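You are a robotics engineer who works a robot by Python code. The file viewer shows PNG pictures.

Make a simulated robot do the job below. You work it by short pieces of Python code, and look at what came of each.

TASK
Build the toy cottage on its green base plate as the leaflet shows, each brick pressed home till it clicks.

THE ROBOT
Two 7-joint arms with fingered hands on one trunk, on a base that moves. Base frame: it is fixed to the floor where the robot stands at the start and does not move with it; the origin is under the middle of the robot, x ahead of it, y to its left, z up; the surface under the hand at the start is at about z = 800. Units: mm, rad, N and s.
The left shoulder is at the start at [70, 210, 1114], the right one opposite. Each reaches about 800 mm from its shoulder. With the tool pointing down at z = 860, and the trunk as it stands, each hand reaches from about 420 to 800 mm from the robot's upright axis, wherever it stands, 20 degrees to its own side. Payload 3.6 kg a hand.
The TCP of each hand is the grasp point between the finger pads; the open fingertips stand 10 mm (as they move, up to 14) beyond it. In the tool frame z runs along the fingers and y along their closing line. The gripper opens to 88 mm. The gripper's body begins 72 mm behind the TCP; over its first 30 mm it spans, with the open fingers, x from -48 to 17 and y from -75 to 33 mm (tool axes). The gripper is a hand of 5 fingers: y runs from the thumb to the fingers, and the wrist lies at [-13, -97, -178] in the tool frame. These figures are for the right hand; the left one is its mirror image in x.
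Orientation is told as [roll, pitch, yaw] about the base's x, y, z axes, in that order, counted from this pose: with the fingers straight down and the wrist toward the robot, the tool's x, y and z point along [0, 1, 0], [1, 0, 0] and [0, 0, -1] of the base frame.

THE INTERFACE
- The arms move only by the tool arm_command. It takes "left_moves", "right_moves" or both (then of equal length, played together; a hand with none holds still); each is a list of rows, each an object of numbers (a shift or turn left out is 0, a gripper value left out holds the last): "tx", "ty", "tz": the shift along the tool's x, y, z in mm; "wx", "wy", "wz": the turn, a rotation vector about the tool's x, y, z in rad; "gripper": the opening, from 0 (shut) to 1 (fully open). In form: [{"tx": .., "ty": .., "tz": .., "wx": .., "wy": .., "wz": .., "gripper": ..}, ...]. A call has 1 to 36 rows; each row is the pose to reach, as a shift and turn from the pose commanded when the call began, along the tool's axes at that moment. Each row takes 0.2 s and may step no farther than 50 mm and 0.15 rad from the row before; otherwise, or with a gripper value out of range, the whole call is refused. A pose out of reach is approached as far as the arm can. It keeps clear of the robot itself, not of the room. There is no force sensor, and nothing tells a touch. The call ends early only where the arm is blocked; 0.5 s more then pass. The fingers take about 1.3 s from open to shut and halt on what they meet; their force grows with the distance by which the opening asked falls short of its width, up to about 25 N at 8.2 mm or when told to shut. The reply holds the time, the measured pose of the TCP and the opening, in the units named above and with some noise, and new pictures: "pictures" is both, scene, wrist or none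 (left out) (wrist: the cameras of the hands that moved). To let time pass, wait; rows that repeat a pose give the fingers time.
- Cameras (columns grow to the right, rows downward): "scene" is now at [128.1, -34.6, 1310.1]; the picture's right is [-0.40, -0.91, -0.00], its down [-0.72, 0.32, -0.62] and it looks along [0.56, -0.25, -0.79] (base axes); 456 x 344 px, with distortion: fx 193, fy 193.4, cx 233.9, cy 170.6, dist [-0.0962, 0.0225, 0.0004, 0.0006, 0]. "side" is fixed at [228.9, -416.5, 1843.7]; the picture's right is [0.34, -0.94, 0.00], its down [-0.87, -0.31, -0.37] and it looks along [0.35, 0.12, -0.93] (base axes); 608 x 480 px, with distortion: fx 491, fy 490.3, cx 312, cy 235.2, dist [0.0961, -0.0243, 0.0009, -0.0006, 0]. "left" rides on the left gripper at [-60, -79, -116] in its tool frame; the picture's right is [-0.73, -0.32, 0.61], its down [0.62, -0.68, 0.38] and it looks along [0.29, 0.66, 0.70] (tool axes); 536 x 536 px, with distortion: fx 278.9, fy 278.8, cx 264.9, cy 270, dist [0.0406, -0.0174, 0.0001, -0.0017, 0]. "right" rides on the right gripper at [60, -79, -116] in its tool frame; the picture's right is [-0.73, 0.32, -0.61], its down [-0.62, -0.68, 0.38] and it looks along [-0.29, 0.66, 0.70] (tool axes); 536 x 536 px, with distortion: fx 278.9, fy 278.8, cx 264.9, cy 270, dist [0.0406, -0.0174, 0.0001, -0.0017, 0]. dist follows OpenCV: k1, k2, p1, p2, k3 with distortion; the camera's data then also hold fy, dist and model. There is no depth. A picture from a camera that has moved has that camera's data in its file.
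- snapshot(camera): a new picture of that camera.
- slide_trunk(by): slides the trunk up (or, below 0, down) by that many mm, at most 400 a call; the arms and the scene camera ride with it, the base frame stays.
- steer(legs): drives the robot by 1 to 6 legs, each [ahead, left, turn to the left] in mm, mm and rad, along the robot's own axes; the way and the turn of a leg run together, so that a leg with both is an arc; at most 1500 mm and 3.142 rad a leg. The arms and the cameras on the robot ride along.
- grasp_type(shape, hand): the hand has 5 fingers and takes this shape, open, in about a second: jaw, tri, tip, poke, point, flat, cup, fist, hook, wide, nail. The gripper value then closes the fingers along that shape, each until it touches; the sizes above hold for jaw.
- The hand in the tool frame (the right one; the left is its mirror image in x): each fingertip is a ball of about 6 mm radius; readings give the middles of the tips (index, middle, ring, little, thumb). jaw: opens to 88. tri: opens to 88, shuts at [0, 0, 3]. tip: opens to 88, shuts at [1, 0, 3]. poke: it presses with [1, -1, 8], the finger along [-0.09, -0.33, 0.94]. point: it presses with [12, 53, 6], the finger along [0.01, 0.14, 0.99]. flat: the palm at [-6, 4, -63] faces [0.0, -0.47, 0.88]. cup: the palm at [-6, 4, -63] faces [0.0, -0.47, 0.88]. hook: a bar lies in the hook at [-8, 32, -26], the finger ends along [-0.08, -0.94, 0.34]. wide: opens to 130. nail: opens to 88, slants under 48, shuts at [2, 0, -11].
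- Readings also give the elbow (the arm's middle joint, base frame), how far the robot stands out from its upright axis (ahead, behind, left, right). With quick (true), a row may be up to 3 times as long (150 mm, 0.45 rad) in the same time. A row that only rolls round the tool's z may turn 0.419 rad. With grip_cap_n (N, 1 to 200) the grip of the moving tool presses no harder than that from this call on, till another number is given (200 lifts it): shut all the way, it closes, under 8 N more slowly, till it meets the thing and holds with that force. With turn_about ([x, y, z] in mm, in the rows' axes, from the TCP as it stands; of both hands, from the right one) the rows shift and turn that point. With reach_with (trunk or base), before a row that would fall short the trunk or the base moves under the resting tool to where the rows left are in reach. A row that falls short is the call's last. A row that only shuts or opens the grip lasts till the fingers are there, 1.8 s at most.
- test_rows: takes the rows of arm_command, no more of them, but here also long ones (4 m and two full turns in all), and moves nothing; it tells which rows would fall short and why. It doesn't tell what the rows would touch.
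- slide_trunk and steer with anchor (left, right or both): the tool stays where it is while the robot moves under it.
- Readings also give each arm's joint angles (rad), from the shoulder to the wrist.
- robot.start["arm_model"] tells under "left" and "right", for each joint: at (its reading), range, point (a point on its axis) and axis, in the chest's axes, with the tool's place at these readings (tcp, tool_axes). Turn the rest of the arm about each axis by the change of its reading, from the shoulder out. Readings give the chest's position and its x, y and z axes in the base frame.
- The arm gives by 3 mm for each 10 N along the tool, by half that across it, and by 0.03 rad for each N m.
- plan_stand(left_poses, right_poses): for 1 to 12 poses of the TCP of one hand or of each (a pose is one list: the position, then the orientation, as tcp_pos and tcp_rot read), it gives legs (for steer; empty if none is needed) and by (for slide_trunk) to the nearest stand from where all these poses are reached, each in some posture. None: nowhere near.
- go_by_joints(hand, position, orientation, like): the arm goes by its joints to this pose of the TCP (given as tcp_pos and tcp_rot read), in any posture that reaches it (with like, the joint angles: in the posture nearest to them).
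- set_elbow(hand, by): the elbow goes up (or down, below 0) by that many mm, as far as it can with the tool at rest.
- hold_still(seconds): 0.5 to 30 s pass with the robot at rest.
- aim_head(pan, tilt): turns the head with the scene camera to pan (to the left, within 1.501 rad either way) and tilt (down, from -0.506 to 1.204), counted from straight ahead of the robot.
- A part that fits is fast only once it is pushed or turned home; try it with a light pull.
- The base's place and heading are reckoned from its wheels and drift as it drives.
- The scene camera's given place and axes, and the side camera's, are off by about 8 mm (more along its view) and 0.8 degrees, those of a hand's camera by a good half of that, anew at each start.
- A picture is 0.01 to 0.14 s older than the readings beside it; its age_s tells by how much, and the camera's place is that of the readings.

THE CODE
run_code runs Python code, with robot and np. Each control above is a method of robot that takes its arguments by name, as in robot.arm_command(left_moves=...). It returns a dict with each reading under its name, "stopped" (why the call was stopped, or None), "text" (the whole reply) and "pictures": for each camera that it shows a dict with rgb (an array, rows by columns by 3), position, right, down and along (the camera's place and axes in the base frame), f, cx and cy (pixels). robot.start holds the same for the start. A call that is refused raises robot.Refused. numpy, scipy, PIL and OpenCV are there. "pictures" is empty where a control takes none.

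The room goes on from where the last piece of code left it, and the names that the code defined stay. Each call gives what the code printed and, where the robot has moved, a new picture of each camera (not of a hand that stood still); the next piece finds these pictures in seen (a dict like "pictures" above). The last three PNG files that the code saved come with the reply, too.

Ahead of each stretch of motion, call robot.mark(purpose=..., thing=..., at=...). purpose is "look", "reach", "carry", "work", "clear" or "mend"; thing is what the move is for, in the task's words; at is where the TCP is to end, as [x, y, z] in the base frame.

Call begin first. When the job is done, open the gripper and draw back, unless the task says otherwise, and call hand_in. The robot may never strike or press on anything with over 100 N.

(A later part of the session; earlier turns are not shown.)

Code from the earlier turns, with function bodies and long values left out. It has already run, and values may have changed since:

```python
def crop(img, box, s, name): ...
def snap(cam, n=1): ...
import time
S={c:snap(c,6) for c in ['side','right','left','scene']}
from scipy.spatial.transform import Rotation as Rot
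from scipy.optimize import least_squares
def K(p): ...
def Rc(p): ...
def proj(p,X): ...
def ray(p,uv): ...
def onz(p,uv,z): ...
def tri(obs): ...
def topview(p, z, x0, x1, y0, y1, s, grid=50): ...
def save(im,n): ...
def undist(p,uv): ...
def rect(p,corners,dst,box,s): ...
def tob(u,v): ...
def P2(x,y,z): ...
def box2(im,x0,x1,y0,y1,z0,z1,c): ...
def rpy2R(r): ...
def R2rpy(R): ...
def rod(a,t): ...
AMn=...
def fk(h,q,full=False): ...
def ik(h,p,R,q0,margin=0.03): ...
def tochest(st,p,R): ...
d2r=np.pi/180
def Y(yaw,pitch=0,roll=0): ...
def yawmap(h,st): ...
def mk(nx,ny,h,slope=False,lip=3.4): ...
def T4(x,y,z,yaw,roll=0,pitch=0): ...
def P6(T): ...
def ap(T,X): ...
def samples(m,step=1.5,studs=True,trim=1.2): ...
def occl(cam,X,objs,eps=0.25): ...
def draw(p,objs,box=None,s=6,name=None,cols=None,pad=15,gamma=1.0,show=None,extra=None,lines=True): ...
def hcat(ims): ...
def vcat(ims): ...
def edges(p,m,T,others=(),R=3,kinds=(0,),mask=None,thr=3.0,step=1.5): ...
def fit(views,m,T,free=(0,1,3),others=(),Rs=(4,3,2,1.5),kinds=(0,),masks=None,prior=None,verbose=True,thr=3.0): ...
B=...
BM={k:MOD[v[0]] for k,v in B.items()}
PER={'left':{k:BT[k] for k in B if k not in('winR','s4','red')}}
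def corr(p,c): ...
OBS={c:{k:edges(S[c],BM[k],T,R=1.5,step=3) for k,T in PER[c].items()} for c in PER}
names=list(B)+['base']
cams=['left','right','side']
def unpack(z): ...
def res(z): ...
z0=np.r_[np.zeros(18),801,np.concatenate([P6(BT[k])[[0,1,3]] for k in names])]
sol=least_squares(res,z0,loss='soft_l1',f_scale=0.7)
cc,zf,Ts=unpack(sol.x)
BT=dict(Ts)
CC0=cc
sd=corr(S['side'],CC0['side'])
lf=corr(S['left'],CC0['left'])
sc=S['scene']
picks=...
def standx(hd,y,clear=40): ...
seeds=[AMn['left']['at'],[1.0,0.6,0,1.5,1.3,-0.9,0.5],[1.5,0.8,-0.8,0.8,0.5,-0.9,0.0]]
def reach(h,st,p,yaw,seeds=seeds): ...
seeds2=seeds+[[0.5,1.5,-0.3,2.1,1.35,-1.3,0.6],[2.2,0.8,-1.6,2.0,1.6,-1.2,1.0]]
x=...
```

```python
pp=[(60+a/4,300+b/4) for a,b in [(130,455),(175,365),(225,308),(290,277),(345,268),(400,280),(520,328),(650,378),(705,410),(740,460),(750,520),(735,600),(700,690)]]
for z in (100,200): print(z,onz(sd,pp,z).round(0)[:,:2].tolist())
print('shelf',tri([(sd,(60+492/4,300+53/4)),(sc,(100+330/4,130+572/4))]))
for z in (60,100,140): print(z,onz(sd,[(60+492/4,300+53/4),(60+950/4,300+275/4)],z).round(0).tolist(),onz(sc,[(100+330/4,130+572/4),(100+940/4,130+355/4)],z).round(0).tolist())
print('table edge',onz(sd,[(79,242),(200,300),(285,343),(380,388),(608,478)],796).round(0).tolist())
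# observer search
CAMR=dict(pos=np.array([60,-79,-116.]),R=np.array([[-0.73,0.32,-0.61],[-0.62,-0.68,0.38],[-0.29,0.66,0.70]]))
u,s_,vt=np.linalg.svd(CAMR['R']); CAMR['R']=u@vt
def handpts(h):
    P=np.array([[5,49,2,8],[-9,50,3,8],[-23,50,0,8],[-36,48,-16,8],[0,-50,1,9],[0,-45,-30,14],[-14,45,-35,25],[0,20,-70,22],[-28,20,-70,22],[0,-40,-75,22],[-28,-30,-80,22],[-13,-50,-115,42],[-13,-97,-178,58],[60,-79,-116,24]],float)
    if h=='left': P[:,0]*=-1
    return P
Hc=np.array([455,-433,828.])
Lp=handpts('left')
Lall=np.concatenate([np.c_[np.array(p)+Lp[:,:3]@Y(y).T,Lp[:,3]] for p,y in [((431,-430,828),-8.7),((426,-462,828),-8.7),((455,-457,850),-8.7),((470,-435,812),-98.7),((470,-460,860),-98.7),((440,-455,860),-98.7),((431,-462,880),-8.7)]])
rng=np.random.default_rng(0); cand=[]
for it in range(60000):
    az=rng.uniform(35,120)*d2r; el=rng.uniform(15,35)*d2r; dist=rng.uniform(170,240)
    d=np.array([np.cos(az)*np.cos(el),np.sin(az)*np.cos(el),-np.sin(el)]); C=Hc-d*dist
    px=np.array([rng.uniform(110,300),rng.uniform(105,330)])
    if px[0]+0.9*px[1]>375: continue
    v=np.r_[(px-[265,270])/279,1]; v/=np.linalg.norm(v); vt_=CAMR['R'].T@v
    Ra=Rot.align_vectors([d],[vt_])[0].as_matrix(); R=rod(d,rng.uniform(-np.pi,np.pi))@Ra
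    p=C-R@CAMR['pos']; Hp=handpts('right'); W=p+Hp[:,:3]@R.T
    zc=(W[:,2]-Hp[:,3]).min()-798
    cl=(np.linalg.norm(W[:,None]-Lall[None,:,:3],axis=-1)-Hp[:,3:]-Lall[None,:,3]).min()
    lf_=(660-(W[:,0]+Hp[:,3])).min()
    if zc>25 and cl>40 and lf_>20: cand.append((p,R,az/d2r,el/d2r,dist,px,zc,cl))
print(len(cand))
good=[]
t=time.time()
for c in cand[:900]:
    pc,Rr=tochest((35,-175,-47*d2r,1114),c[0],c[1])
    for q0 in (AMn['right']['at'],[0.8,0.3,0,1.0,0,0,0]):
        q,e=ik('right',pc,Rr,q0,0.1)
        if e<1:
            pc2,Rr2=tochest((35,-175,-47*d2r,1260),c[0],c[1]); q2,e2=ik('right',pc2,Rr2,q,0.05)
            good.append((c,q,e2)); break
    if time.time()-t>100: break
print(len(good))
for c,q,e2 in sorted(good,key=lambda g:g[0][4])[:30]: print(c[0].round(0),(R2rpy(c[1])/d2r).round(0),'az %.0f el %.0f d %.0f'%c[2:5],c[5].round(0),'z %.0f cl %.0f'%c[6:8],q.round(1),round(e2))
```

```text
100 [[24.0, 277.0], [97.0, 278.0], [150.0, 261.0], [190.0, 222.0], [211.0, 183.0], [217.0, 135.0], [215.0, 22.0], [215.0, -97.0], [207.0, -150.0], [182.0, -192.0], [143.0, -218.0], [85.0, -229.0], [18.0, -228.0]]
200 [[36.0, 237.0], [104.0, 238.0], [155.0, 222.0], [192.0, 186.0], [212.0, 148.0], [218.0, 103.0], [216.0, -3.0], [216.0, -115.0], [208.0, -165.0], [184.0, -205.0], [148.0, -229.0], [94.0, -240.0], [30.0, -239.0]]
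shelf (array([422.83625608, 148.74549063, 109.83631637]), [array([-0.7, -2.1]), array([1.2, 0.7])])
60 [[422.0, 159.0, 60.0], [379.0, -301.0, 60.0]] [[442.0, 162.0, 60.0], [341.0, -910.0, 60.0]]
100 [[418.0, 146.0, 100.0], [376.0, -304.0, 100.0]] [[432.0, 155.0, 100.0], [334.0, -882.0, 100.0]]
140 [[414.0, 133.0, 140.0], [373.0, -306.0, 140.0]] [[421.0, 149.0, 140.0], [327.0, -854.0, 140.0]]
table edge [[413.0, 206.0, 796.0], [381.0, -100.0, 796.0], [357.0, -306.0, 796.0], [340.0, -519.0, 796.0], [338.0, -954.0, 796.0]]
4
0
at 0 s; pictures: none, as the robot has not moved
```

```python
ST=(52,-178,-47*d2r)
N=400000
az=rng.uniform(20,130,N)*d2r; el=rng.uniform(12,42,N)*d2r; dist=rng.uniform(170,300,N)
d=np.c_[np.cos(az)*np.cos(el),np.sin(az)*np.cos(el),-np.sin(el)]; C=Hc-d*dist[:,None]
px=np.c_[rng.uniform(100,330,N),rng.uniform(90,400,N)]
okp=np.where(px[:,1]<200,px[:,0]+1.6*px[:,1]<520,px[:,0]+0.5*px[:,1]<300)
v=np.c_[(px-[265,270])/279,np.ones(N)]; v/=np.linalg.norm(v,axis=1,keepdims=True); vt_=v@CAMR['R']
cr_=np.cross(vt_,d); an=np.arctan2(np.linalg.norm(cr_,axis=1),(vt_*d).sum(1))
Rm=(Rot.from_rotvec(d*rng.uniform(-np.pi,np.pi,N)[:,None])*Rot.from_rotvec(cr_/np.linalg.norm(cr_,axis=1,keepdims=True)*an[:,None])).as_matrix()
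pt=C-Rm@CAMR['pos']; Hp=handpts('right'); W=pt[:,None]+np.einsum('nij,kj->nki',Rm,Hp[:,:3])
zc=(W[...,2]-Hp[:,3]).min(1)-798; lf_=(660-(W[...,0]+Hp[:,3])).min(1)
sh=np.array([ST[0],ST[1],1114])+rod([0,0,1],ST[2])@[67,-209,0]
wd=np.linalg.norm(W[:,12]-sh,axis=1)
idx=np.where(okp&(zc>25)&(lf_>20)&(wd<560)&(wd>300))[0]; print(len(idx))
cl=np.array([(np.linalg.norm(W[i][:,None]-Lall[None,:,:3],axis=-1)-Hp[:,3:]-Lall[None,:,3]).min() for i in idx])
print(np.percentile(cl,[10,50,90,99]))
idx2=idx[cl>35]; cl2=cl[cl>35]; o=np.argsort(dist[idx2]); print(len(idx2))
good=[]; t=time.time()
for j in o:
    i=idx2[j]; pc,Rr=tochest((*ST,1114),pt[i],Rm[i])
    for q0 in (AMn['right']['at'],[0.8,0.3,0,1.0,0,0,0]):
        q,e=ik('right',pc,Rr,q0,0.1)
        if e<1:
            pc2,Rr2=tochest((*ST,1270),pt[i],Rm[i]); q2,e2=ik('right',pc2,Rr2,q,0.05)
            good.append((i,q,e2,cl2[j])); break
    if time.time()-t>60 or len(good)>45: break
for i,q,e2,c in good: print(i,pt[i].round(0),(R2rpy(Rm[i])/d2r).round(0),'az %.0f el %.0f d %.0f'%(az[i]/d2r,el[i]/d2r,dist[i]),px[i].round(0),'z %.0f cl %.0f'%(zc[i],c),q.round(1),round(e2))
```

```text
46832
[-50.14200993 -27.30522196  13.03983755  49.2164581 ]
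1385
357333 [ 453. -587.  842.] [13.  2. 27.] az 63 el 39 d 229 [117. 143.] z 28 cl 37 [ 1.1  0.2 -1.1  1.   1.5 -1.3 -0.6] 1
149149 [ 402. -595.  855.] [-17. -22.  21.] az 32 el 21 d 236 [125.  98.] z 28 cl 37 [ 0.8  0.7 -1.   1.8  1.  -0.7 -0.3] 0
172469 [ 428. -602.  864.] [-23. -26.  33.] az 40 el 19 d 238 [115.  98.] z 34 cl 36 [ 0.9  0.6 -1.1  1.7  1.4 -0.5 -0.8] 0
363594 [ 446. -592.  852.] [ 9. -4. 25.] az 56 el 36 d 238 [113. 147.] z 40 cl 37 [ 1.1  0.3 -1.   1.2  1.5 -1.2 -0.6] 0
365630 [ 451. -560.  846.] [ 61. -12. -11.] az 57 el 27 d 238 [105. 353.] z 27 cl 38 [ 0.7  0.3 -0.7  1.1  1.8 -1.  -0.2] 17
29278 [ 485. -606.  866.] [-5. -2. 41.] az 66 el 37 d 241 [110.  93.] z 57 cl 43 [ 1.2  0.2 -1.1  1.   1.5 -1.2 -1. ] 0
150096 [ 478. -607.  873.] [-15. -16.  43.] az 58 el 29 d 241 [101.  95.] z 51 cl 40 [ 1.   0.3 -0.9  1.2  1.5 -1.  -1.1] 0
74778 [ 426. -596.  848.] [ 9. -9. 20.] az 49 el 32 d 244 [113. 144.] z 32 cl 35 [ 1.   0.4 -0.9  1.4  1.4 -1.1 -0.5] 0
378647 [ 470. -602.  861.] [ -4. -15.  39.] az 59 el 30 d 244 [111. 125.] z 40 cl 38 [ 1.   0.3 -0.9  1.1  1.6 -1.1 -1. ] 0
251573 [ 427. -605.  853.] [-5. -9. 29.] az 47 el 30 d 246 [140. 102.] z 37 cl 38 [ 1.   0.4 -0.9  1.5  1.3 -1.1 -0.6] 0
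280048 [ 492. -609.  863.] [-18. -27.  52.] az 63 el 19 d 247 [101. 102.] z 33 cl 43 [ 1.   0.2 -0.8  1.   1.8 -1.1 -1.5] 16
158210 [ 466. -600.  868.] [ -0. -10.  36.] az 59 el 35 d 247 [110. 136.] z 51 cl 36 [ 1.1  0.3 -1.   1.1  1.6 -1.2 -0.9] 0
299677 [ 444. -608.  841.] [ 8. -1. 33.] az 61 el 33 d 249 [144. 111.] z 32 cl 46 [ 1.1  0.2 -1.   1.   1.6 -1.3 -0.8] 0
302092 [ 451. -566.  854.] [ 60. -13.  -8.] az 59 el 27 d 250 [109. 350.] z 35 cl 37 [ 0.8  0.2 -0.7  1.1  1.9 -1.1 -0.3] 23
298145 [ 475. -606.  891.] [-13.  -3.  42.] az 59 el 39 d 250 [116.  95.] z 80 cl 38 [ 1.2  0.3 -1.1  1.2  1.4 -1.1 -0.9] 0
38465 [ 438. -616.  871.] [-6. -5. 26.] az 51 el 36 d 250 [100.  91.] z 59 cl 39 [ 1.1  0.4 -1.   1.4  1.3 -1.1 -0.5] 0
238916 [ 441. -576.  851.] [41.  1.  5.] az 64 el 37 d 251 [103. 262.] z 29 cl 38 [ 1.   0.3 -0.9  1.   1.7 -1.3 -0.2] 7
350932 [ 419. -563.  856.] [ 51.  -1. -16.] az 51 el 35 d 251 [108. 317.] z 33 cl 39 [ 0.8  0.5 -0.9  1.5  1.6 -0.9  0.2] 0
49162 [ 436. -614.  857.] [ 2.  0. 28.] az 56 el 36 d 251 [125.  99.] z 47 cl 47 [ 1.1  0.3 -1.   1.2  1.4 -1.2 -0.6] 0
158766 [ 453. -611.  861.] [ -4. -18.  34.] az 54 el 27 d 252 [102. 123.] z 38 cl 45 [ 0.9  0.4 -0.8  1.3  1.5 -1.1 -0.9] 0
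179507 [ 442. -595.  850.] [20. -4. 21.] az 61 el 35 d 252 [109. 179.] z 39 cl 44 [ 1.1  0.3 -1.   1.   1.6 -1.3 -0.6] 0
241148 [ 409. -586.  853.] [17. -8. 12.] az 46 el 34 d 252 [116. 179.] z 38 cl 35 [ 0.9  0.5 -0.9  1.5  1.5 -1.1 -0.3] 0
385300 [ 424. -589.  850.] [ 12. -14.  23.] az 49 el 29 d 252 [132. 173.] z 29 cl 35 [ 0.9  0.4 -0.8  1.3  1.5 -1.2 -0.6] 0
204585 [ 362. -534.  849.] [ 56.  -5. -43.] az 23 el 31 d 253 [110. 322.] z 27 cl 37 [ 0.4  0.7 -0.7  2.   0.8 -0.6  1.1] 0
283098 [ 384. -555.  849.] [ 42. -18. -17.] az 32 el 27 d 253 [109. 275.] z 26 cl 38 [ 0.6  0.6 -0.8  1.8  1.4 -0.7  0.1] 0
156134 [ 427. -610.  868.] [-7.  0. 32.] az 50 el 36 d 253 [156.  90.] z 59 cl 37 [ 1.1  0.4 -1.1  1.4  1.3 -1.2 -0.6] 0
154673 [ 400. -597.  856.] [-11. -14.  28.] az 37 el 25 d 253 [162. 115.] z 35 cl 36 [ 0.8  0.6 -0.9  1.7  1.2 -0.9 -0.6] 0
389109 [ 418. -596.  854.] [14.  0. 21.] az 53 el 37 d 254 [135. 148.] z 43 cl 40 [ 1.1  0.4 -1.   1.3  1.5 -1.3 -0.4] 0
102532 [ 396. -603.  848.] [ 5.  6. 25.] az 48 el 36 d 254 [181.  94.] z 32 cl 36 [ 1.1  0.4 -1.1  1.4  1.4 -1.3 -0.4] 0
365716 [ 391. -598.  845.] [13. -2. 10.] az 44 el 34 d 254 [118. 131.] z 36 cl 35 [ 1.   0.5 -1.   1.5  1.4 -1.1 -0.2] 0
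116348 [ 458. -620.  853.] [-12. -24.  40.] az 55 el 20 d 256 [113. 100.] z 25 cl 52 [ 0.9  0.4 -0.8  1.2  1.7 -1.  -1.2] 0
4739 [ 398. -576.  852.] [ 21. -22.   6.] az 38 el 27 d 256 [116. 216.] z 25 cl 36 [ 0.7  0.5 -0.8  1.6  1.5 -0.9 -0.4] 0
326970 [ 421. -593.  850.] [  8. -14.  27.] az 49 el 29 d 256 [141. 160.] z 31 cl 38 [ 0.9  0.4 -0.8  1.4  1.5 -1.2 -0.7] 0
1700 [ 443. -575.  864.] [ 67. -17. -19.] az 53 el 25 d 256 [100. 392.] z 35 cl 47 [ 0.6  0.3 -0.6  1.2  1.9 -1.  -0.3] 4
4605 [ 380. -545.  871.] [ 58. -31. -34.] az 24 el 23 d 257 [111. 360.] z 37 cl 37 [ 0.7  0.8 -1.2  1.9  1.1  0.1  0.6] 0
374788 [ 432. -572.  852.] [47. -5.  1.] az 59 el 33 d 257 [115. 283.] z 34 cl 37 [ 0.9  0.3 -0.9  1.1  1.8 -1.2 -0.2] 1
376140 [ 411. -600.  857.] [  5. -17.  18.] az 43 el 28 d 257 [109. 153.] z 34 cl 45 [ 0.8  0.5 -0.8  1.6  1.4 -1.  -0.5] 0
4750 [ 429. -609.  886.] [-26. -16.  40.] az 43 el 26 d 257 [140.  96.] z 64 cl 37 [ 0.9  0.6 -0.9  1.7  1.3 -0.8 -0.8] 0
315539 [ 444. -610.  896.] [-35. -24.  50.] az 48 el 21 d 258 [118.  98.] z 68 cl 35 [ 0.9  0.6 -1.   1.6  1.7 -0.6 -1.3] 0
15815 [ 348. -530.  841.] [ 49.  -9. -37.] az 20 el 28 d 258 [113. 278.] z 25 cl 45 [ 0.4  0.7 -0.8  2.1  0.8 -0.6  0.9] 0
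351568 [ 466. -569.  872.] [59. -9. -5.] az 65 el 33 d 258 [111. 370.] z 51 cl 40 [ 0.9  0.2 -0.8  0.9  1.9 -1.1 -0.3] 31
58034 [ 384. -600.  869.] [-12.  -7.  21.] az 33 el 30 d 258 [157.  96.] z 54 cl 37 [ 0.9  0.6 -0.9  1.8  1.1 -1.1 -0.3] 0
138988 [ 415. -572.  852.] [42. -8. -2.] az 51 el 33 d 258 [114. 267.] z 38 cl 39 [ 0.8  0.4 -0.8  1.3  1.7 -1.1 -0.2] 0
312035 [ 413. -614.  863.] [ 5. 10. 24.] az 54 el 40 d 258 [142.  91.] z 45 cl 35 [ 1.2  0.4 -1.2  1.3  1.5 -1.3 -0.4] 0
88870 [ 439. -575.  853.] [ 57. -21.  -7.] az 55 el 23 d 258 [103. 332.] z 27 cl 40 [ 0.7  0.3 -0.6  1.1  1.9 -1.1 -0.5] 21
125777 [ 397. -596.  863.] [-3. -8. 23.] az 39 el 32 d 258 [154. 125.] z 49 cl 37 [ 0.9  0.5 -0.9  1.6  1.3 -1.1 -0.4] 0
at 0 s; pictures: none, as the robot has not moved
```

```python
robot.mark(purpose='look',thing='free room for the elbow before turning the base',at=[442,-357,1032])
r=robot.aim_head(pan=-1.45,tilt=0.55)
print(r['text'])
p=r['pictures']['scene']; crop(p['rgb'],(0,0,456,344),2.5,'a.png')
print(proj(p,[[-247,-612,1105],[-300,-680,1105],[92,-745,1032],[-247,-612,0]]))
```

```text
clock: 1.7
left_tcp_pos: [567.6, 38.4, 1097.9]
left_tcp_rot: [0.003, 0.001, -0.002]
left_opening: 87.8
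left_shape: jaw
left_fingertips: [[-4.9, 48.4, 2.5], [8.7, 50.2, 2.5], [22.5, 50.1, 0.4], [35.6, 48.5, -15.9], [0.3, -50.0, 0.6]]
left_joint angles: [2.023, 0.422, -1.658, 1.606, 1.386, -1.412, 1.204]
left_elbow: [339.6, 309.6, 1240.1]
right_tcp_pos: [441.9, -357.1, 1032.2]
right_tcp_rot: [0.002, 0.001, 0.003]
right_opening: 87.6
right_shape: jaw
right_fingertips: [[4.7, 48.8, 2.0], [-9.6, 49.8, 3.4], [-24.2, 50.2, -0.2], [-36.2, 48.4, -16.0], [0.1, -49.1, 0.8]]
right_joint angles: [0.672, 1.494, -0.283, 2.175, 1.36, -1.405, 0.632]
right_elbow: [111.0, -517.1, 1109.5]
trunk travel left (down, up): [-650.0, 290.0]
robot x, y, heading: [1.3, 0.1, 0.002]
stands out: [631.0, 267.0, 372.0, 585.0]
chest position: [2.8, -1.4, 1113.2]
chest axes: [[1.0, 0.0, -0.0025], [0.0, 1.0, 0.0012], [0.0025, -0.0012, 1.0]]
head pan, tilt: [-1.452, 0.55]
[[364.03583866 155.31792698]
 [370.98135477 146.61858691]
 [247.29449988 151.01369688]
 [294.41402179 318.51698303]]
at 2 s; pictures: scene, side, a.png
```

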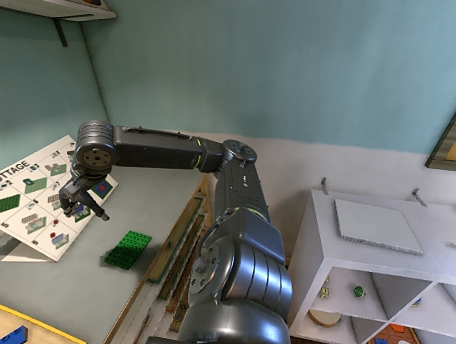

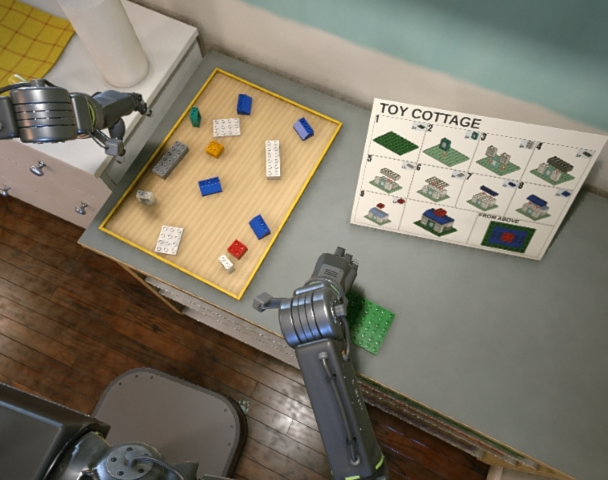

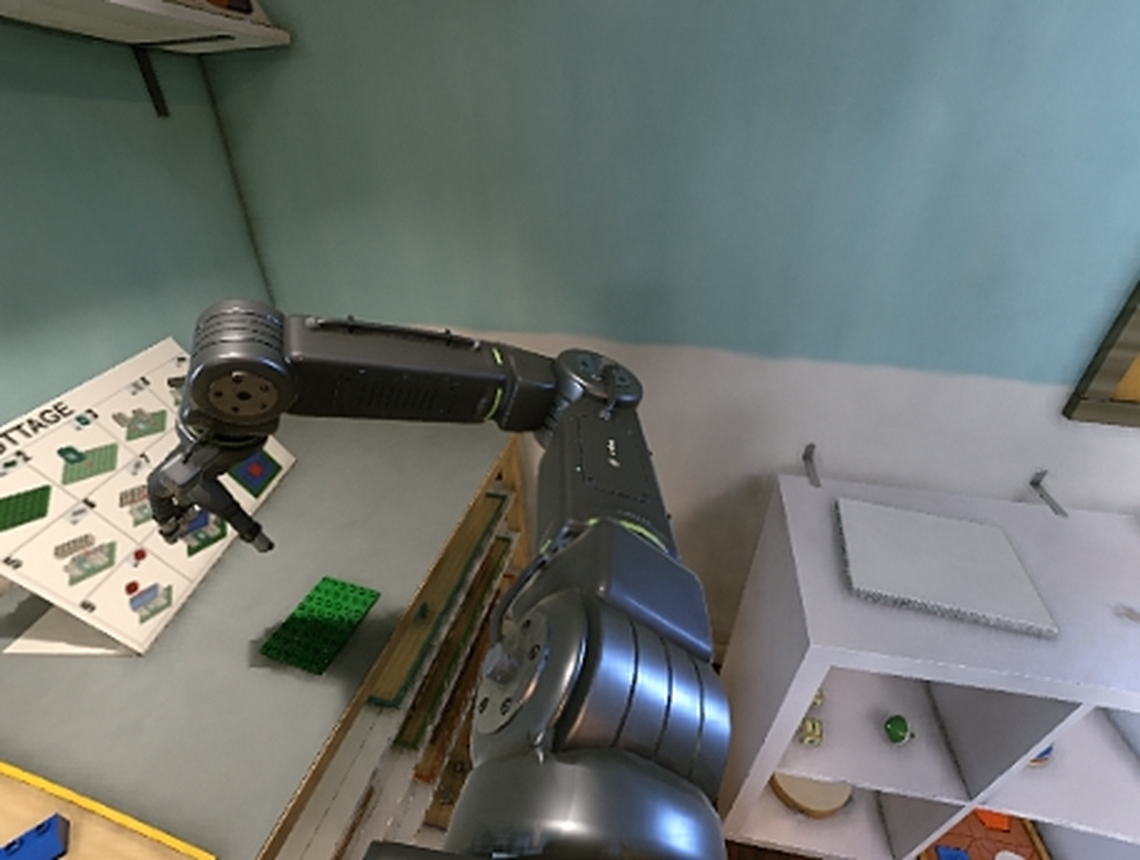

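```python
for z in (700,770,850): print(z,onz(p,[(311.5,190),(325,258.5),(455,281),(455,208)],z).round(0).tolist())
print(onz(p,[(289,337)],0).round(0),onz(p,[(289,337)],30).round(0))
print(onz(p,[(206,174)],796))
```

```text
700 [[-264.0, -988.0, 700.0], [-225.0, -558.0, 700.0], [-664.0, -505.0, 700.0], [-1006.0, -911.0, 700.0]]
770 [[-228.0, -891.0, 770.0], [-193.0, -508.0, 770.0], [-585.0, -461.0, 770.0], [-889.0, -823.0, 770.0]]
850 [[-187.0, -781.0, 850.0], [-157.0, -451.0, 850.0], [-494.0, -410.0, 850.0], [-756.0, -722.0, 850.0]]
[[-205. -512.    0.]] [[-199. -503.   30.]]
[[ 311.75129329 -931.83219421  796.        ]]
at 2 s; pictures: none, as the robot has not moved
```

```python
robot.mark(purpose='reach',thing='stand from which the bricks and the base plate are in reach',at=[466,-566,1098])
r=robot.steer(legs=[[50,-178,0],[0,0,-0.822]])
print(r['text'])
if not r['stopped']:
    r=robot.aim_head(pan=0.65,tilt=0.85)
LAST=r
```

```text
clock: 5.2
left_tcp_pos: [476.9, -557.0, 1096.1]
left_tcp_rot: [0.004, 0.003, -0.788]
left_opening: 87.8
left_shape: jaw
left_fingertips: [[-4.9, 48.4, 2.5], [8.7, 50.2, 2.5], [22.5, 50.1, 0.4], [35.6, 48.5, -15.9], [0.3, -50.0, 0.6]]
left_joint angles: [2.023, 0.424, -1.658, 1.604, 1.386, -1.414, 1.203]
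left_elbow: [505.8, -200.4, 1240.3]
right_tcp_pos: [106.8, -748.6, 1033.9]
right_tcp_rot: [0.0, 0.002, -0.787]
right_opening: 87.6
right_shape: jaw
right_fingertips: [[4.7, 48.8, 2.0], [-9.6, 49.8, 3.4], [-24.2, 50.2, -0.2], [-36.2, 48.4, -16.0], [0.1, -49.1, 0.8]]
right_joint angles: [0.672, 1.489, -0.283, 2.173, 1.356, -1.407, 0.632]
right_elbow: [-237.7, -626.2, 1104.5]
trunk travel left (down, up): [-650.0, 290.0]
robot x, y, heading: [48.8, -181.3, -0.788]
stands out: [631.0, 267.0, 372.0, 586.0]
chest position: [49.8, -185.6, 1114.6]
chest axes: [[0.705, -0.7092, -0.0022], [0.7092, 0.705, 0.0019], [0.0002, -0.0029, 1.0]]
head pan, tilt: [-1.452, 0.55]
at 8 s; pictures: scene, right, left, side
```

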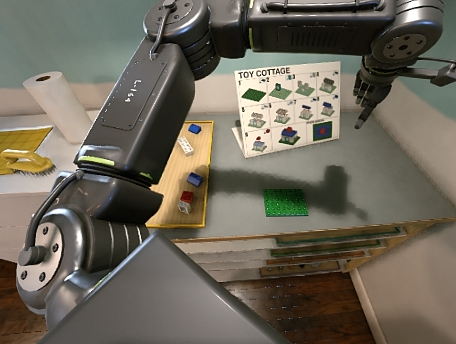

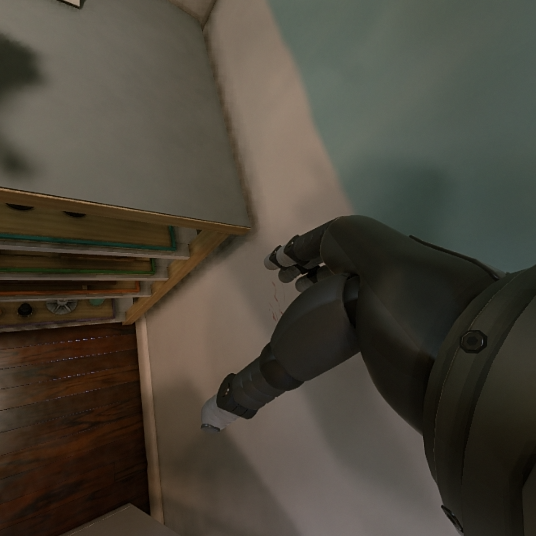

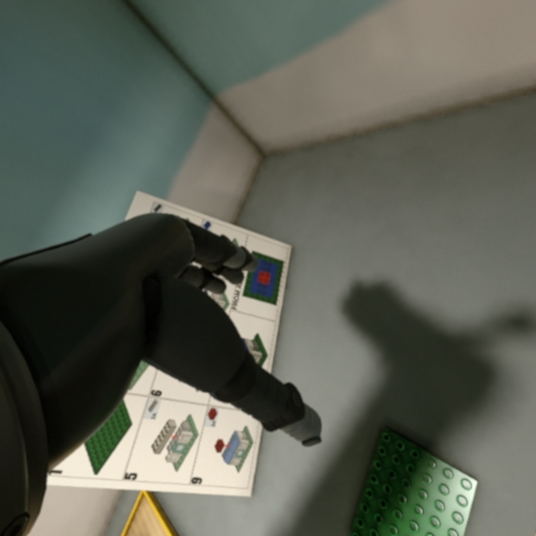

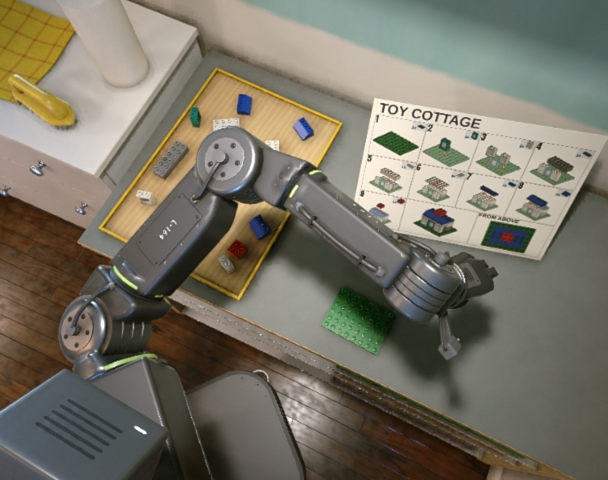

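```python
CAL={'left':CC0['left'].copy(),'right':CC0['right'].copy()}
LOG=[]
def shot(cam,n=3,tag=''):
    ps=[robot.snapshot(camera=cam)['pictures'][cam] for i in range(n)]
    p=dict(ps[0]); p['rgb']=np.clip(np.mean([q['rgb'] for q in ps],0)+0.5,0,255).astype(np.uint8)
    for k in ('position','right','down','along'): p[k]=np.mean([q[k] for q in ps],0)
    p['spread']=np.std([q['position'] for q in ps],0); p['cam']=cam; p['tag']=tag
    p['read']={k:v for k,v in LAST.items() if k.startswith(cam)}
    LOG.append(p); return p
def cal(p): return corr(p,CAL[p['cam']])
L1=shot('left',tag='after drive'); print(L1['spread'])
T=fit([cal(L1)],BM['base'],BT['base'],Rs=(10,8,5,3,2,1.5))
draw(cal(L1),[(BM['base'],T)],s=5,name='a.png')
crop(L1['rgb'],(60,230,310,510),4.5,'b.png')
def tcp(h,r=None):
    r=r or LAST; return np.array(r[h+'_tcp_pos'],float),rpy2R(r[h+'_tcp_rot'])
CMD={h:tcp(h) for h in('left','right')}; GR={'left':1.0,'right':1.0}
def path(h,wps,vmax=42,wmax=0.135,round_=25,n=None,vend=None):
    """wps: list of (p,R,grip or None). Returns list of (p,R,g), eased, corners rounded."""
    P=[CMD[h][0]];Rs=[CMD[h][1]];G=[GR[h]]
    for w in wps:
        P.append(np.array(w[0],float));Rs.append(Rs[-1] if w[1] is None else w[1]);G.append(G[-1] if len(w)<3 or w[2] is None else w[2])
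    dp=[];dq=[];dg=[]
    for i in range(len(P)-1):
        rv=Rot.from_matrix(Rs[i+1]@Rs[i].T).as_rotvec()
        L=max(np.linalg.norm(P[i+1]-P[i])/vmax,np.linalg.norm(rv)/wmax,0.05)
        for t in np.linspace(0,1,max(2,int(L*40)),endpoint=False):
            dp.append(P[i]+t*(P[i+1]-P[i]));dq.append((Rot.from_rotvec(t*rv)*Rot.from_matrix(Rs[i])).as_quat());dg.append(G[i]+t*(G[i+1]-G[i]))
    dp.append(P[-1]);dq.append(Rot.from_matrix(Rs[-1]).as_quat());dg.append(G[-1])
    dp=np.array(dp);dq=np.array(dq);dg=np.array(dg)
    for i in range(1,len(dq)):
        if dq[i]@dq[i-1]<0: dq[i]*=-1
    if len(P)>2 and round_>0:
        k=min(int(round_/vmax*40),len(dp)-1)
        def sm(a):
            b=np.pad(a,((k,k),(0,0)),mode='reflect',reflect_type='odd'); ker=np.hanning(2*k+3)[1:-1]; ker/=ker.sum()
            return np.stack([np.convolve(b[:,j],ker,'valid') for j in range(a.shape[1])],1)
        dp=sm(dp);dq=sm(dq)
    Ltot=(len(dp)-1)/40
    N=n or max(1,int(np.ceil(Ltot+(1.3 if Ltot>1.0 else 0.5 if Ltot>0.3 else 0))))
    v=np.ones(N)
    if N>=3: v[0]=0.55; v[-1]=0.35
    elif N==2: v[-1]=0.6
    if N>=6: v[-2]=0.8
    s=np.cumsum(v)/v.sum()*(len(dp)-1); ix=np.arange(len(dp))
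    return [(np.array([np.interp(t,ix,dp[:,j]) for j in range(3)]),Rot.from_quat([np.interp(t,ix,dq[:,j]) for j in range(4)]).as_matrix(),float(np.interp(t,ix,dg))) for t in s]
def rows(h,pl):
    p0,Rr=CMD[h]; out=[]
    for p,R,g in pl:
        t=Rr.T@(p-p0); w=Rot.from_matrix(Rr.T@R).as_rotvec()
        out.append(dict(tx=float(t[0]),ty=float(t[1]),tz=float(t[2]),wx=float(w[0]),wy=float(w[1]),wz=float(w[2]),gripper=float(np.clip(g,0,1))))
    return out
def status(h):
    p,R=tcp(h); e=p-CMD[h][0]
    print(h,'at',p.round(1),'rpy',(np.array(LAST[h+'_tcp_rot'])/d2r).round(2),'err',e.round(1),(Rot.from_matrix(R@CMD[h][1].T).as_rotvec()/d2r).round(2),'open',LAST[h+'_opening'],'q',np.round(LAST[h+'_joint angles'],2),'chest z',LAST['chest position'][2],'t',LAST['clock'])
def run(pls,test=False,**kw):
    global LAST
    n=max(len(v) for v in pls.values()); pls={h:v+[v[-1]]*(n-len(v)) for h,v in pls.items()}
    a={h+'_moves':rows(h,v) for h,v in pls.items()}
    if test: r=robot.test_rows(**a); print(n,'rows:',r['text']); return r
    r=robot.arm_command(**a,**kw); LAST=r
    for h,v in pls.items():
        CMD[h]=(v[-1][0].copy(),v[-1][1].copy()); GR[h]=v[-1][2]; status(h)
    if r['stopped']:
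        print('STOPPED',r['stopped']); print(r['text'])
        for h in pls: CMD[h]=tcp(h)
    return r
def go(h,wps,test=False,kw={},**k): return run({h:path(h,wps,**k)},test,**kw)
OBSP=(np.array([468,-620,866.]),rpy2R(np.array([-4,-15,39])*d2r))
pl=path('left',[((580,-250,1020),Y(-15)),((740,40,940),Y(12)),((790,93,885),Y(17.8),55/88)])
pr=path('right',[((330,-690,960),rpy2R(np.array([-2,-8,10])*d2r),0.0),(*OBSP,0.0)],n=len(pl))
run({'left':pl,'right':pr},test=True);
```

```text
[0. 0. 0.]
fit [ 461.88 -429.89  796.42  -98.25    0.      0.  ] n [259] med 0.19
20 rows: left hand would fall short: row 9, 10, 11, 12, 13, 14, 15, 16, 17, 18, 19, 20 (row 9: joint 3, 6 at its end (1 is at the shoulder); short by 27.0 mm and 0.035 rad; another posture of the arm reaches the last pose; with reach_with the robot looks for a place from which the rows are in reach)
left fingertips at the last pose, as now bent (base frame): [[840.0, 103.0, 883.0], [837.0, 117.0, 882.0], [832.0, 130.0, 885.0], [827.0, 142.0, 901.0], [744.0, 78.0, 884.0]]
right fingertips at the last pose, as now bent (base frame): [[502.0, -585.0, 879.0], [511.0, -595.0, 879.0], [519.0, -607.0, 883.0], [522.0, -620.0, 899.0], [430.0, -649.0, 855.0]]
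at 8 s; pictures: scene, side, a.png, b.png
```

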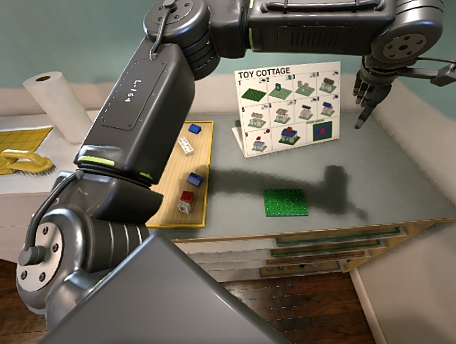

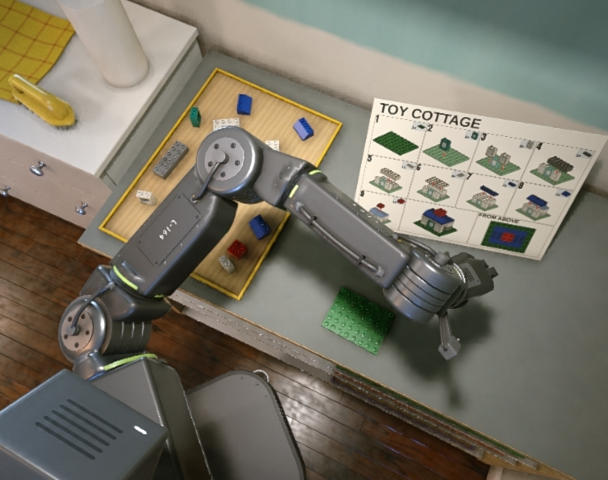

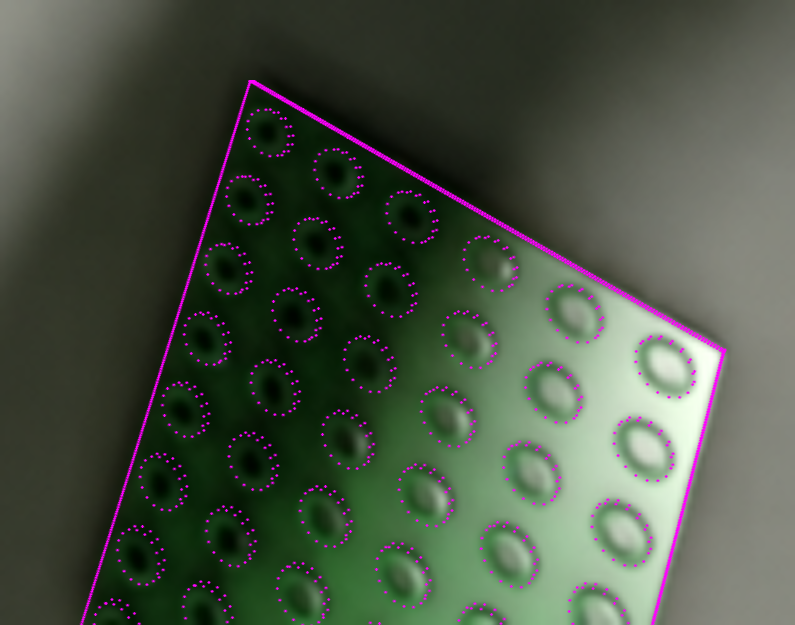

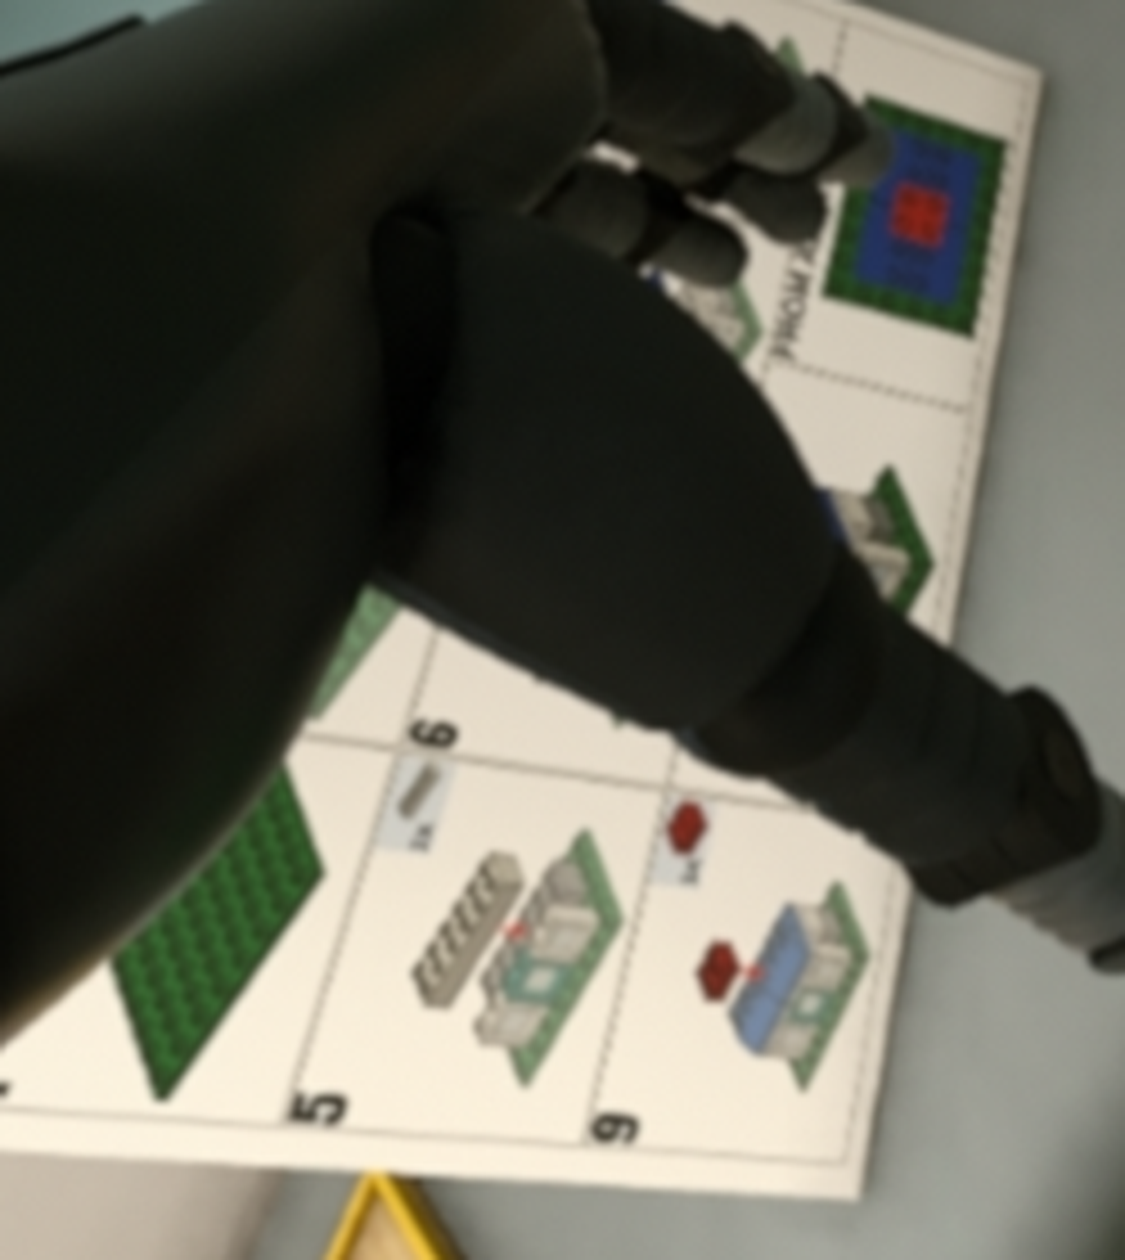

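```python
BT['base']=T
for wps in ([((540,-400,940),Y(-35)),((640,-170,900),Y(-15)),((760,50,890),Y(12)),((790,93,885),Y(17.8),55/88)],
            [((580,-380,950),Y(-40)),((700,-170,900),Y(-25)),((770,50,890),Y(0)),((790,93,885),Y(17.8),55/88)],
            [((580,-380,950),Y(-25)),((700,-170,900),Y(5)),((790,93,885),Y(17.8),55/88)]):
    go('left',wps,test=True)
def testseq(h,seq):
    r=robot.test_rows(**{h+'_moves':rows(h,[(np.array(p,float),Y(y),GR[h]) for p,y in seq])}); print(r['text'].split('\n')[0]); return r
testseq('left',[((580,-380,950),-25),((700,-170,900),5),((790,93,885),17.8),((790,93,828),17.8),((790,93,885),17.8),((650,-200,885),-40),((437,-428,870),-98),((437,-428,828),-98),((437,-428,880),-98),((620,-200,890),-40),((555,107,885),10),((555,107,828),10),((555,107,885),10),((600,-200,885),0),((440,-397,870),-8),((440,-397,828),-8)]);
```

```text
20 rows: every row is in reach
left fingertips at the last pose, as now bent (base frame): [[840.0, 103.0, 883.0], [837.0, 117.0, 882.0], [832.0, 130.0, 885.0], [827.0, 142.0, 901.0], [744.0, 78.0, 884.0]]
21 rows: every row is in reach
left fingertips at the last pose, as now bent (base frame): [[840.0, 103.0, 883.0], [837.0, 117.0, 882.0], [832.0, 130.0, 885.0], [827.0, 142.0, 901.0], [744.0, 78.0, 884.0]]
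20 rows: every row is in reach
left fingertips at the last pose, as now bent (base frame): [[840.0, 103.0, 883.0], [837.0, 117.0, 882.0], [832.0, 130.0, 885.0], [827.0, 142.0, 901.0], [744.0, 78.0, 884.0]]
left hand would fall short: row 15, 16 (row 15: joint 2, 6 at its end (1 is at the shoulder); short by 48.0 mm and 0.017 rad; another posture of the arm reaches the last pose; with reach_with the robot looks for a place from which the rows are in reach)
at 8 s; pictures: scene, side
```

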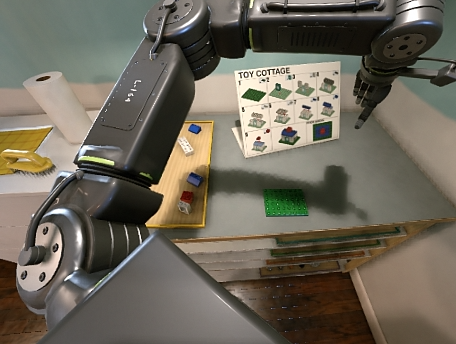

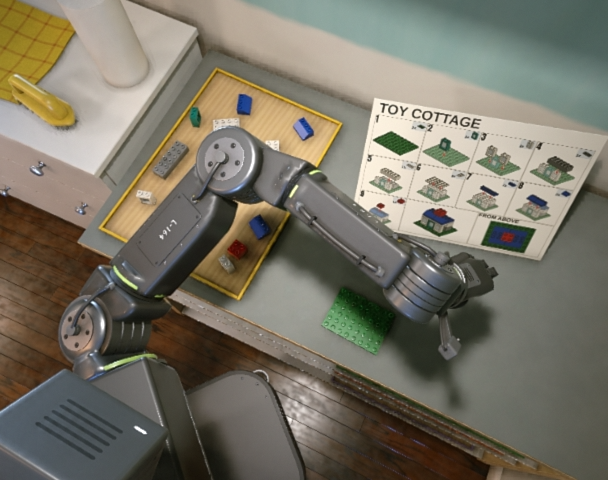

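```python
robot.mark(purpose='reach',thing='green door (step 2); the right hand goes to watch the base plate',at=[793,95,885])
LAST=robot.grasp_type(shape='tip',hand='left'); print(LAST['left_fingertips'],LAST['left_opening'])
pl=path('left',[((540,-400,940),Y(-35)),((640,-170,900),Y(-15)),((760,50,892),Y(12)),((793,95,885),Y(17.8),52/88)])
pr=path('right',[((330,-690,960),rpy2R(np.array([-2,-8,10])*d2r),0.0),(OBSP[0]+[5,3,0],OBSP[1],0.0)],n=len(pl))
r=run({'left':pl,'right':pr},test=True)
if 'every row' in r['text']:
    run({'left':pl,'right':pr}); print(LAST['left_fingertips'],LAST['left_elbow'])
```

```text
[[0.0, 47.5, 1.7], [7.2, -3.0, -36.1], [21.3, -7.3, -42.3], [31.2, -6.7, -46.0], [0.3, -50.0, 0.6]] 86.0
21 rows: every row is in reach
left fingertips at the last pose, as now bent (base frame): [[841.0, 110.0, 883.0], [790.0, 101.0, 921.0], [782.0, 113.0, 927.0], [779.0, 122.0, 931.0], [747.0, 80.0, 884.0]]
right fingertips at the last pose, as now bent (base frame): [[507.0, -582.0, 879.0], [516.0, -592.0, 879.0], [524.0, -604.0, 883.0], [527.0, -617.0, 899.0], [435.0, -646.0, 855.0]]
left at [797.2  95.2 884. ] rpy [ 0.    0.06 17.7 ] err [ 4.2  0.2 -1. ] [-0.02  0.05 -0.1 ] open 52.3 q [ 2.    1.88 -1.98  1.48  0.98 -1.09  0.85] chest z 1112.0 t 14.1
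right at [ 472.3 -614.8  868.7] rpy [ -3.95 -15.13  39.02] err [-0.7  2.2  2.7] [ 0.11 -0.07  0.03] open 0.0 q [ 1.06  0.34 -0.92  1.16  1.61 -1.12 -0.98] chest z 1112.0 t 14.1
[[-0.1, 32.2, 3.1], [6.5, -3.5, -40.0], [20.4, -5.9, -46.1], [30.6, -7.2, -51.2], [-0.5, -32.4, 2.0]] [419.5, 171.1, 1070.0]
at 14 s; pictures: scene, right, left, side
```

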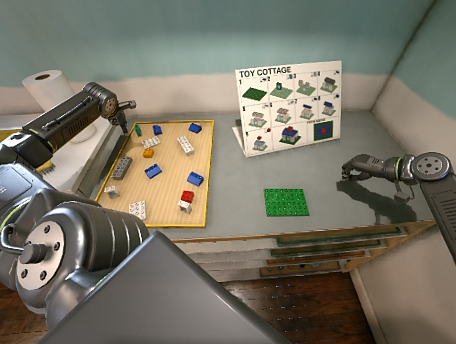

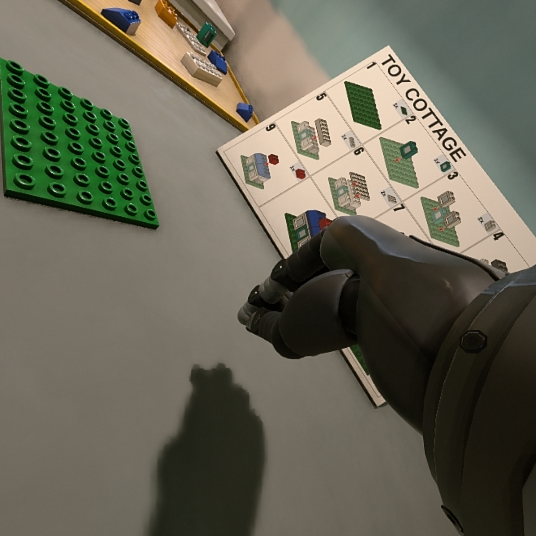

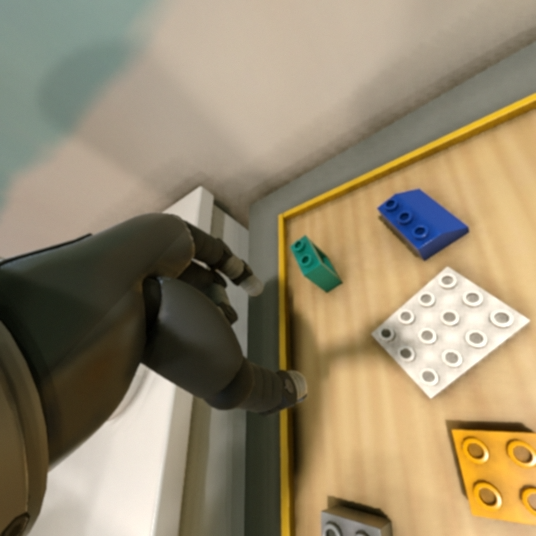

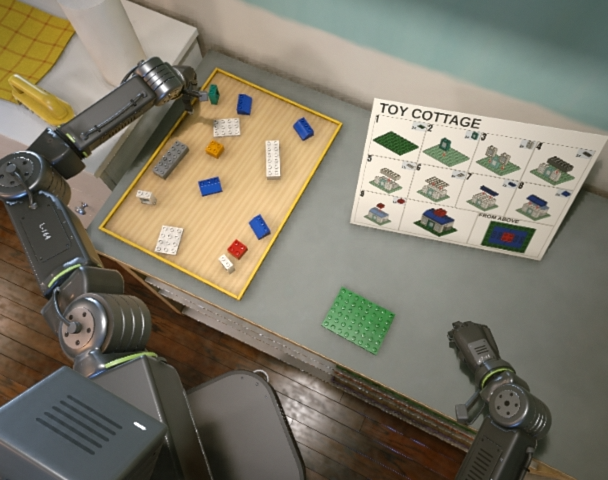

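```python
L2=shot('left',tag='door hover'); R2=shot('right',tag='obs'); S2=shot('side')
a=draw(corr(S2,CC0['side']),[(BM[k],BT[k]) for k in B],box=(130,50,330,250),s=5.5,name='a.png')
b=draw(cal(L2),[(BM[k],BT[k]) for k in ('door','plF','s1','orange','grey')],box=(220,160,536,536),s=3.5,name='b.png')
crop(L2['rgb'],(270,215,360,305),10,'c.png')
print(LAST['text'])
```

```text
clock: 14.1
left_tcp_pos: [797.2, 95.2, 884.0]
left_tcp_rot: [0.0, 0.001, 0.309]
left_opening: 52.3
left_shape: tip
left_fingertips: [[-0.1, 32.2, 3.1], [6.5, -3.5, -40.0], [20.4, -5.9, -46.1], [30.6, -7.2, -51.2], [-0.5, -32.4, 2.0]]
left_joint angles: [1.995, 1.883, -1.981, 1.484, 0.976, -1.087, 0.846]
left_elbow: [419.5, 171.1, 1070.0]
right_tcp_pos: [472.3, -614.8, 868.7]
right_tcp_rot: [-0.069, -0.264, 0.681]
right_opening: 0.0
right_shape: jaw
right_fingertips: [[5.5, 2.5, 3.5], [-8.0, 3.2, 1.5], [-23.0, 2.0, 0.8], [-35.8, 3.6, -9.7], [-1.7, 1.5, -0.1]]
right_joint angles: [1.058, 0.342, -0.92, 1.164, 1.614, -1.122, -0.981]
right_elbow: [78.9, -626.9, 979.1]
left joints allow a turn about the tool's z of: [1.396, -0.698]
right joints allow a turn about the tool's z of: [3.142, -0.524]
trunk travel left (down, up): [-650.0, 290.0]
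robot x, y, heading: [48.8, -181.3, -0.786]
stands out: [655.0, 267.0, 768.0, 369.0]
chest position: [52.8, -182.0, 1112.0]
chest axes: [[0.7055, -0.7087, -0.0022], [0.7087, 0.7055, -0.0016], [0.0027, -0.0004, 1.0]]
head pan, tilt: [0.649, 0.852]
at 14 s; pictures: a.png, b.png, c.png
```

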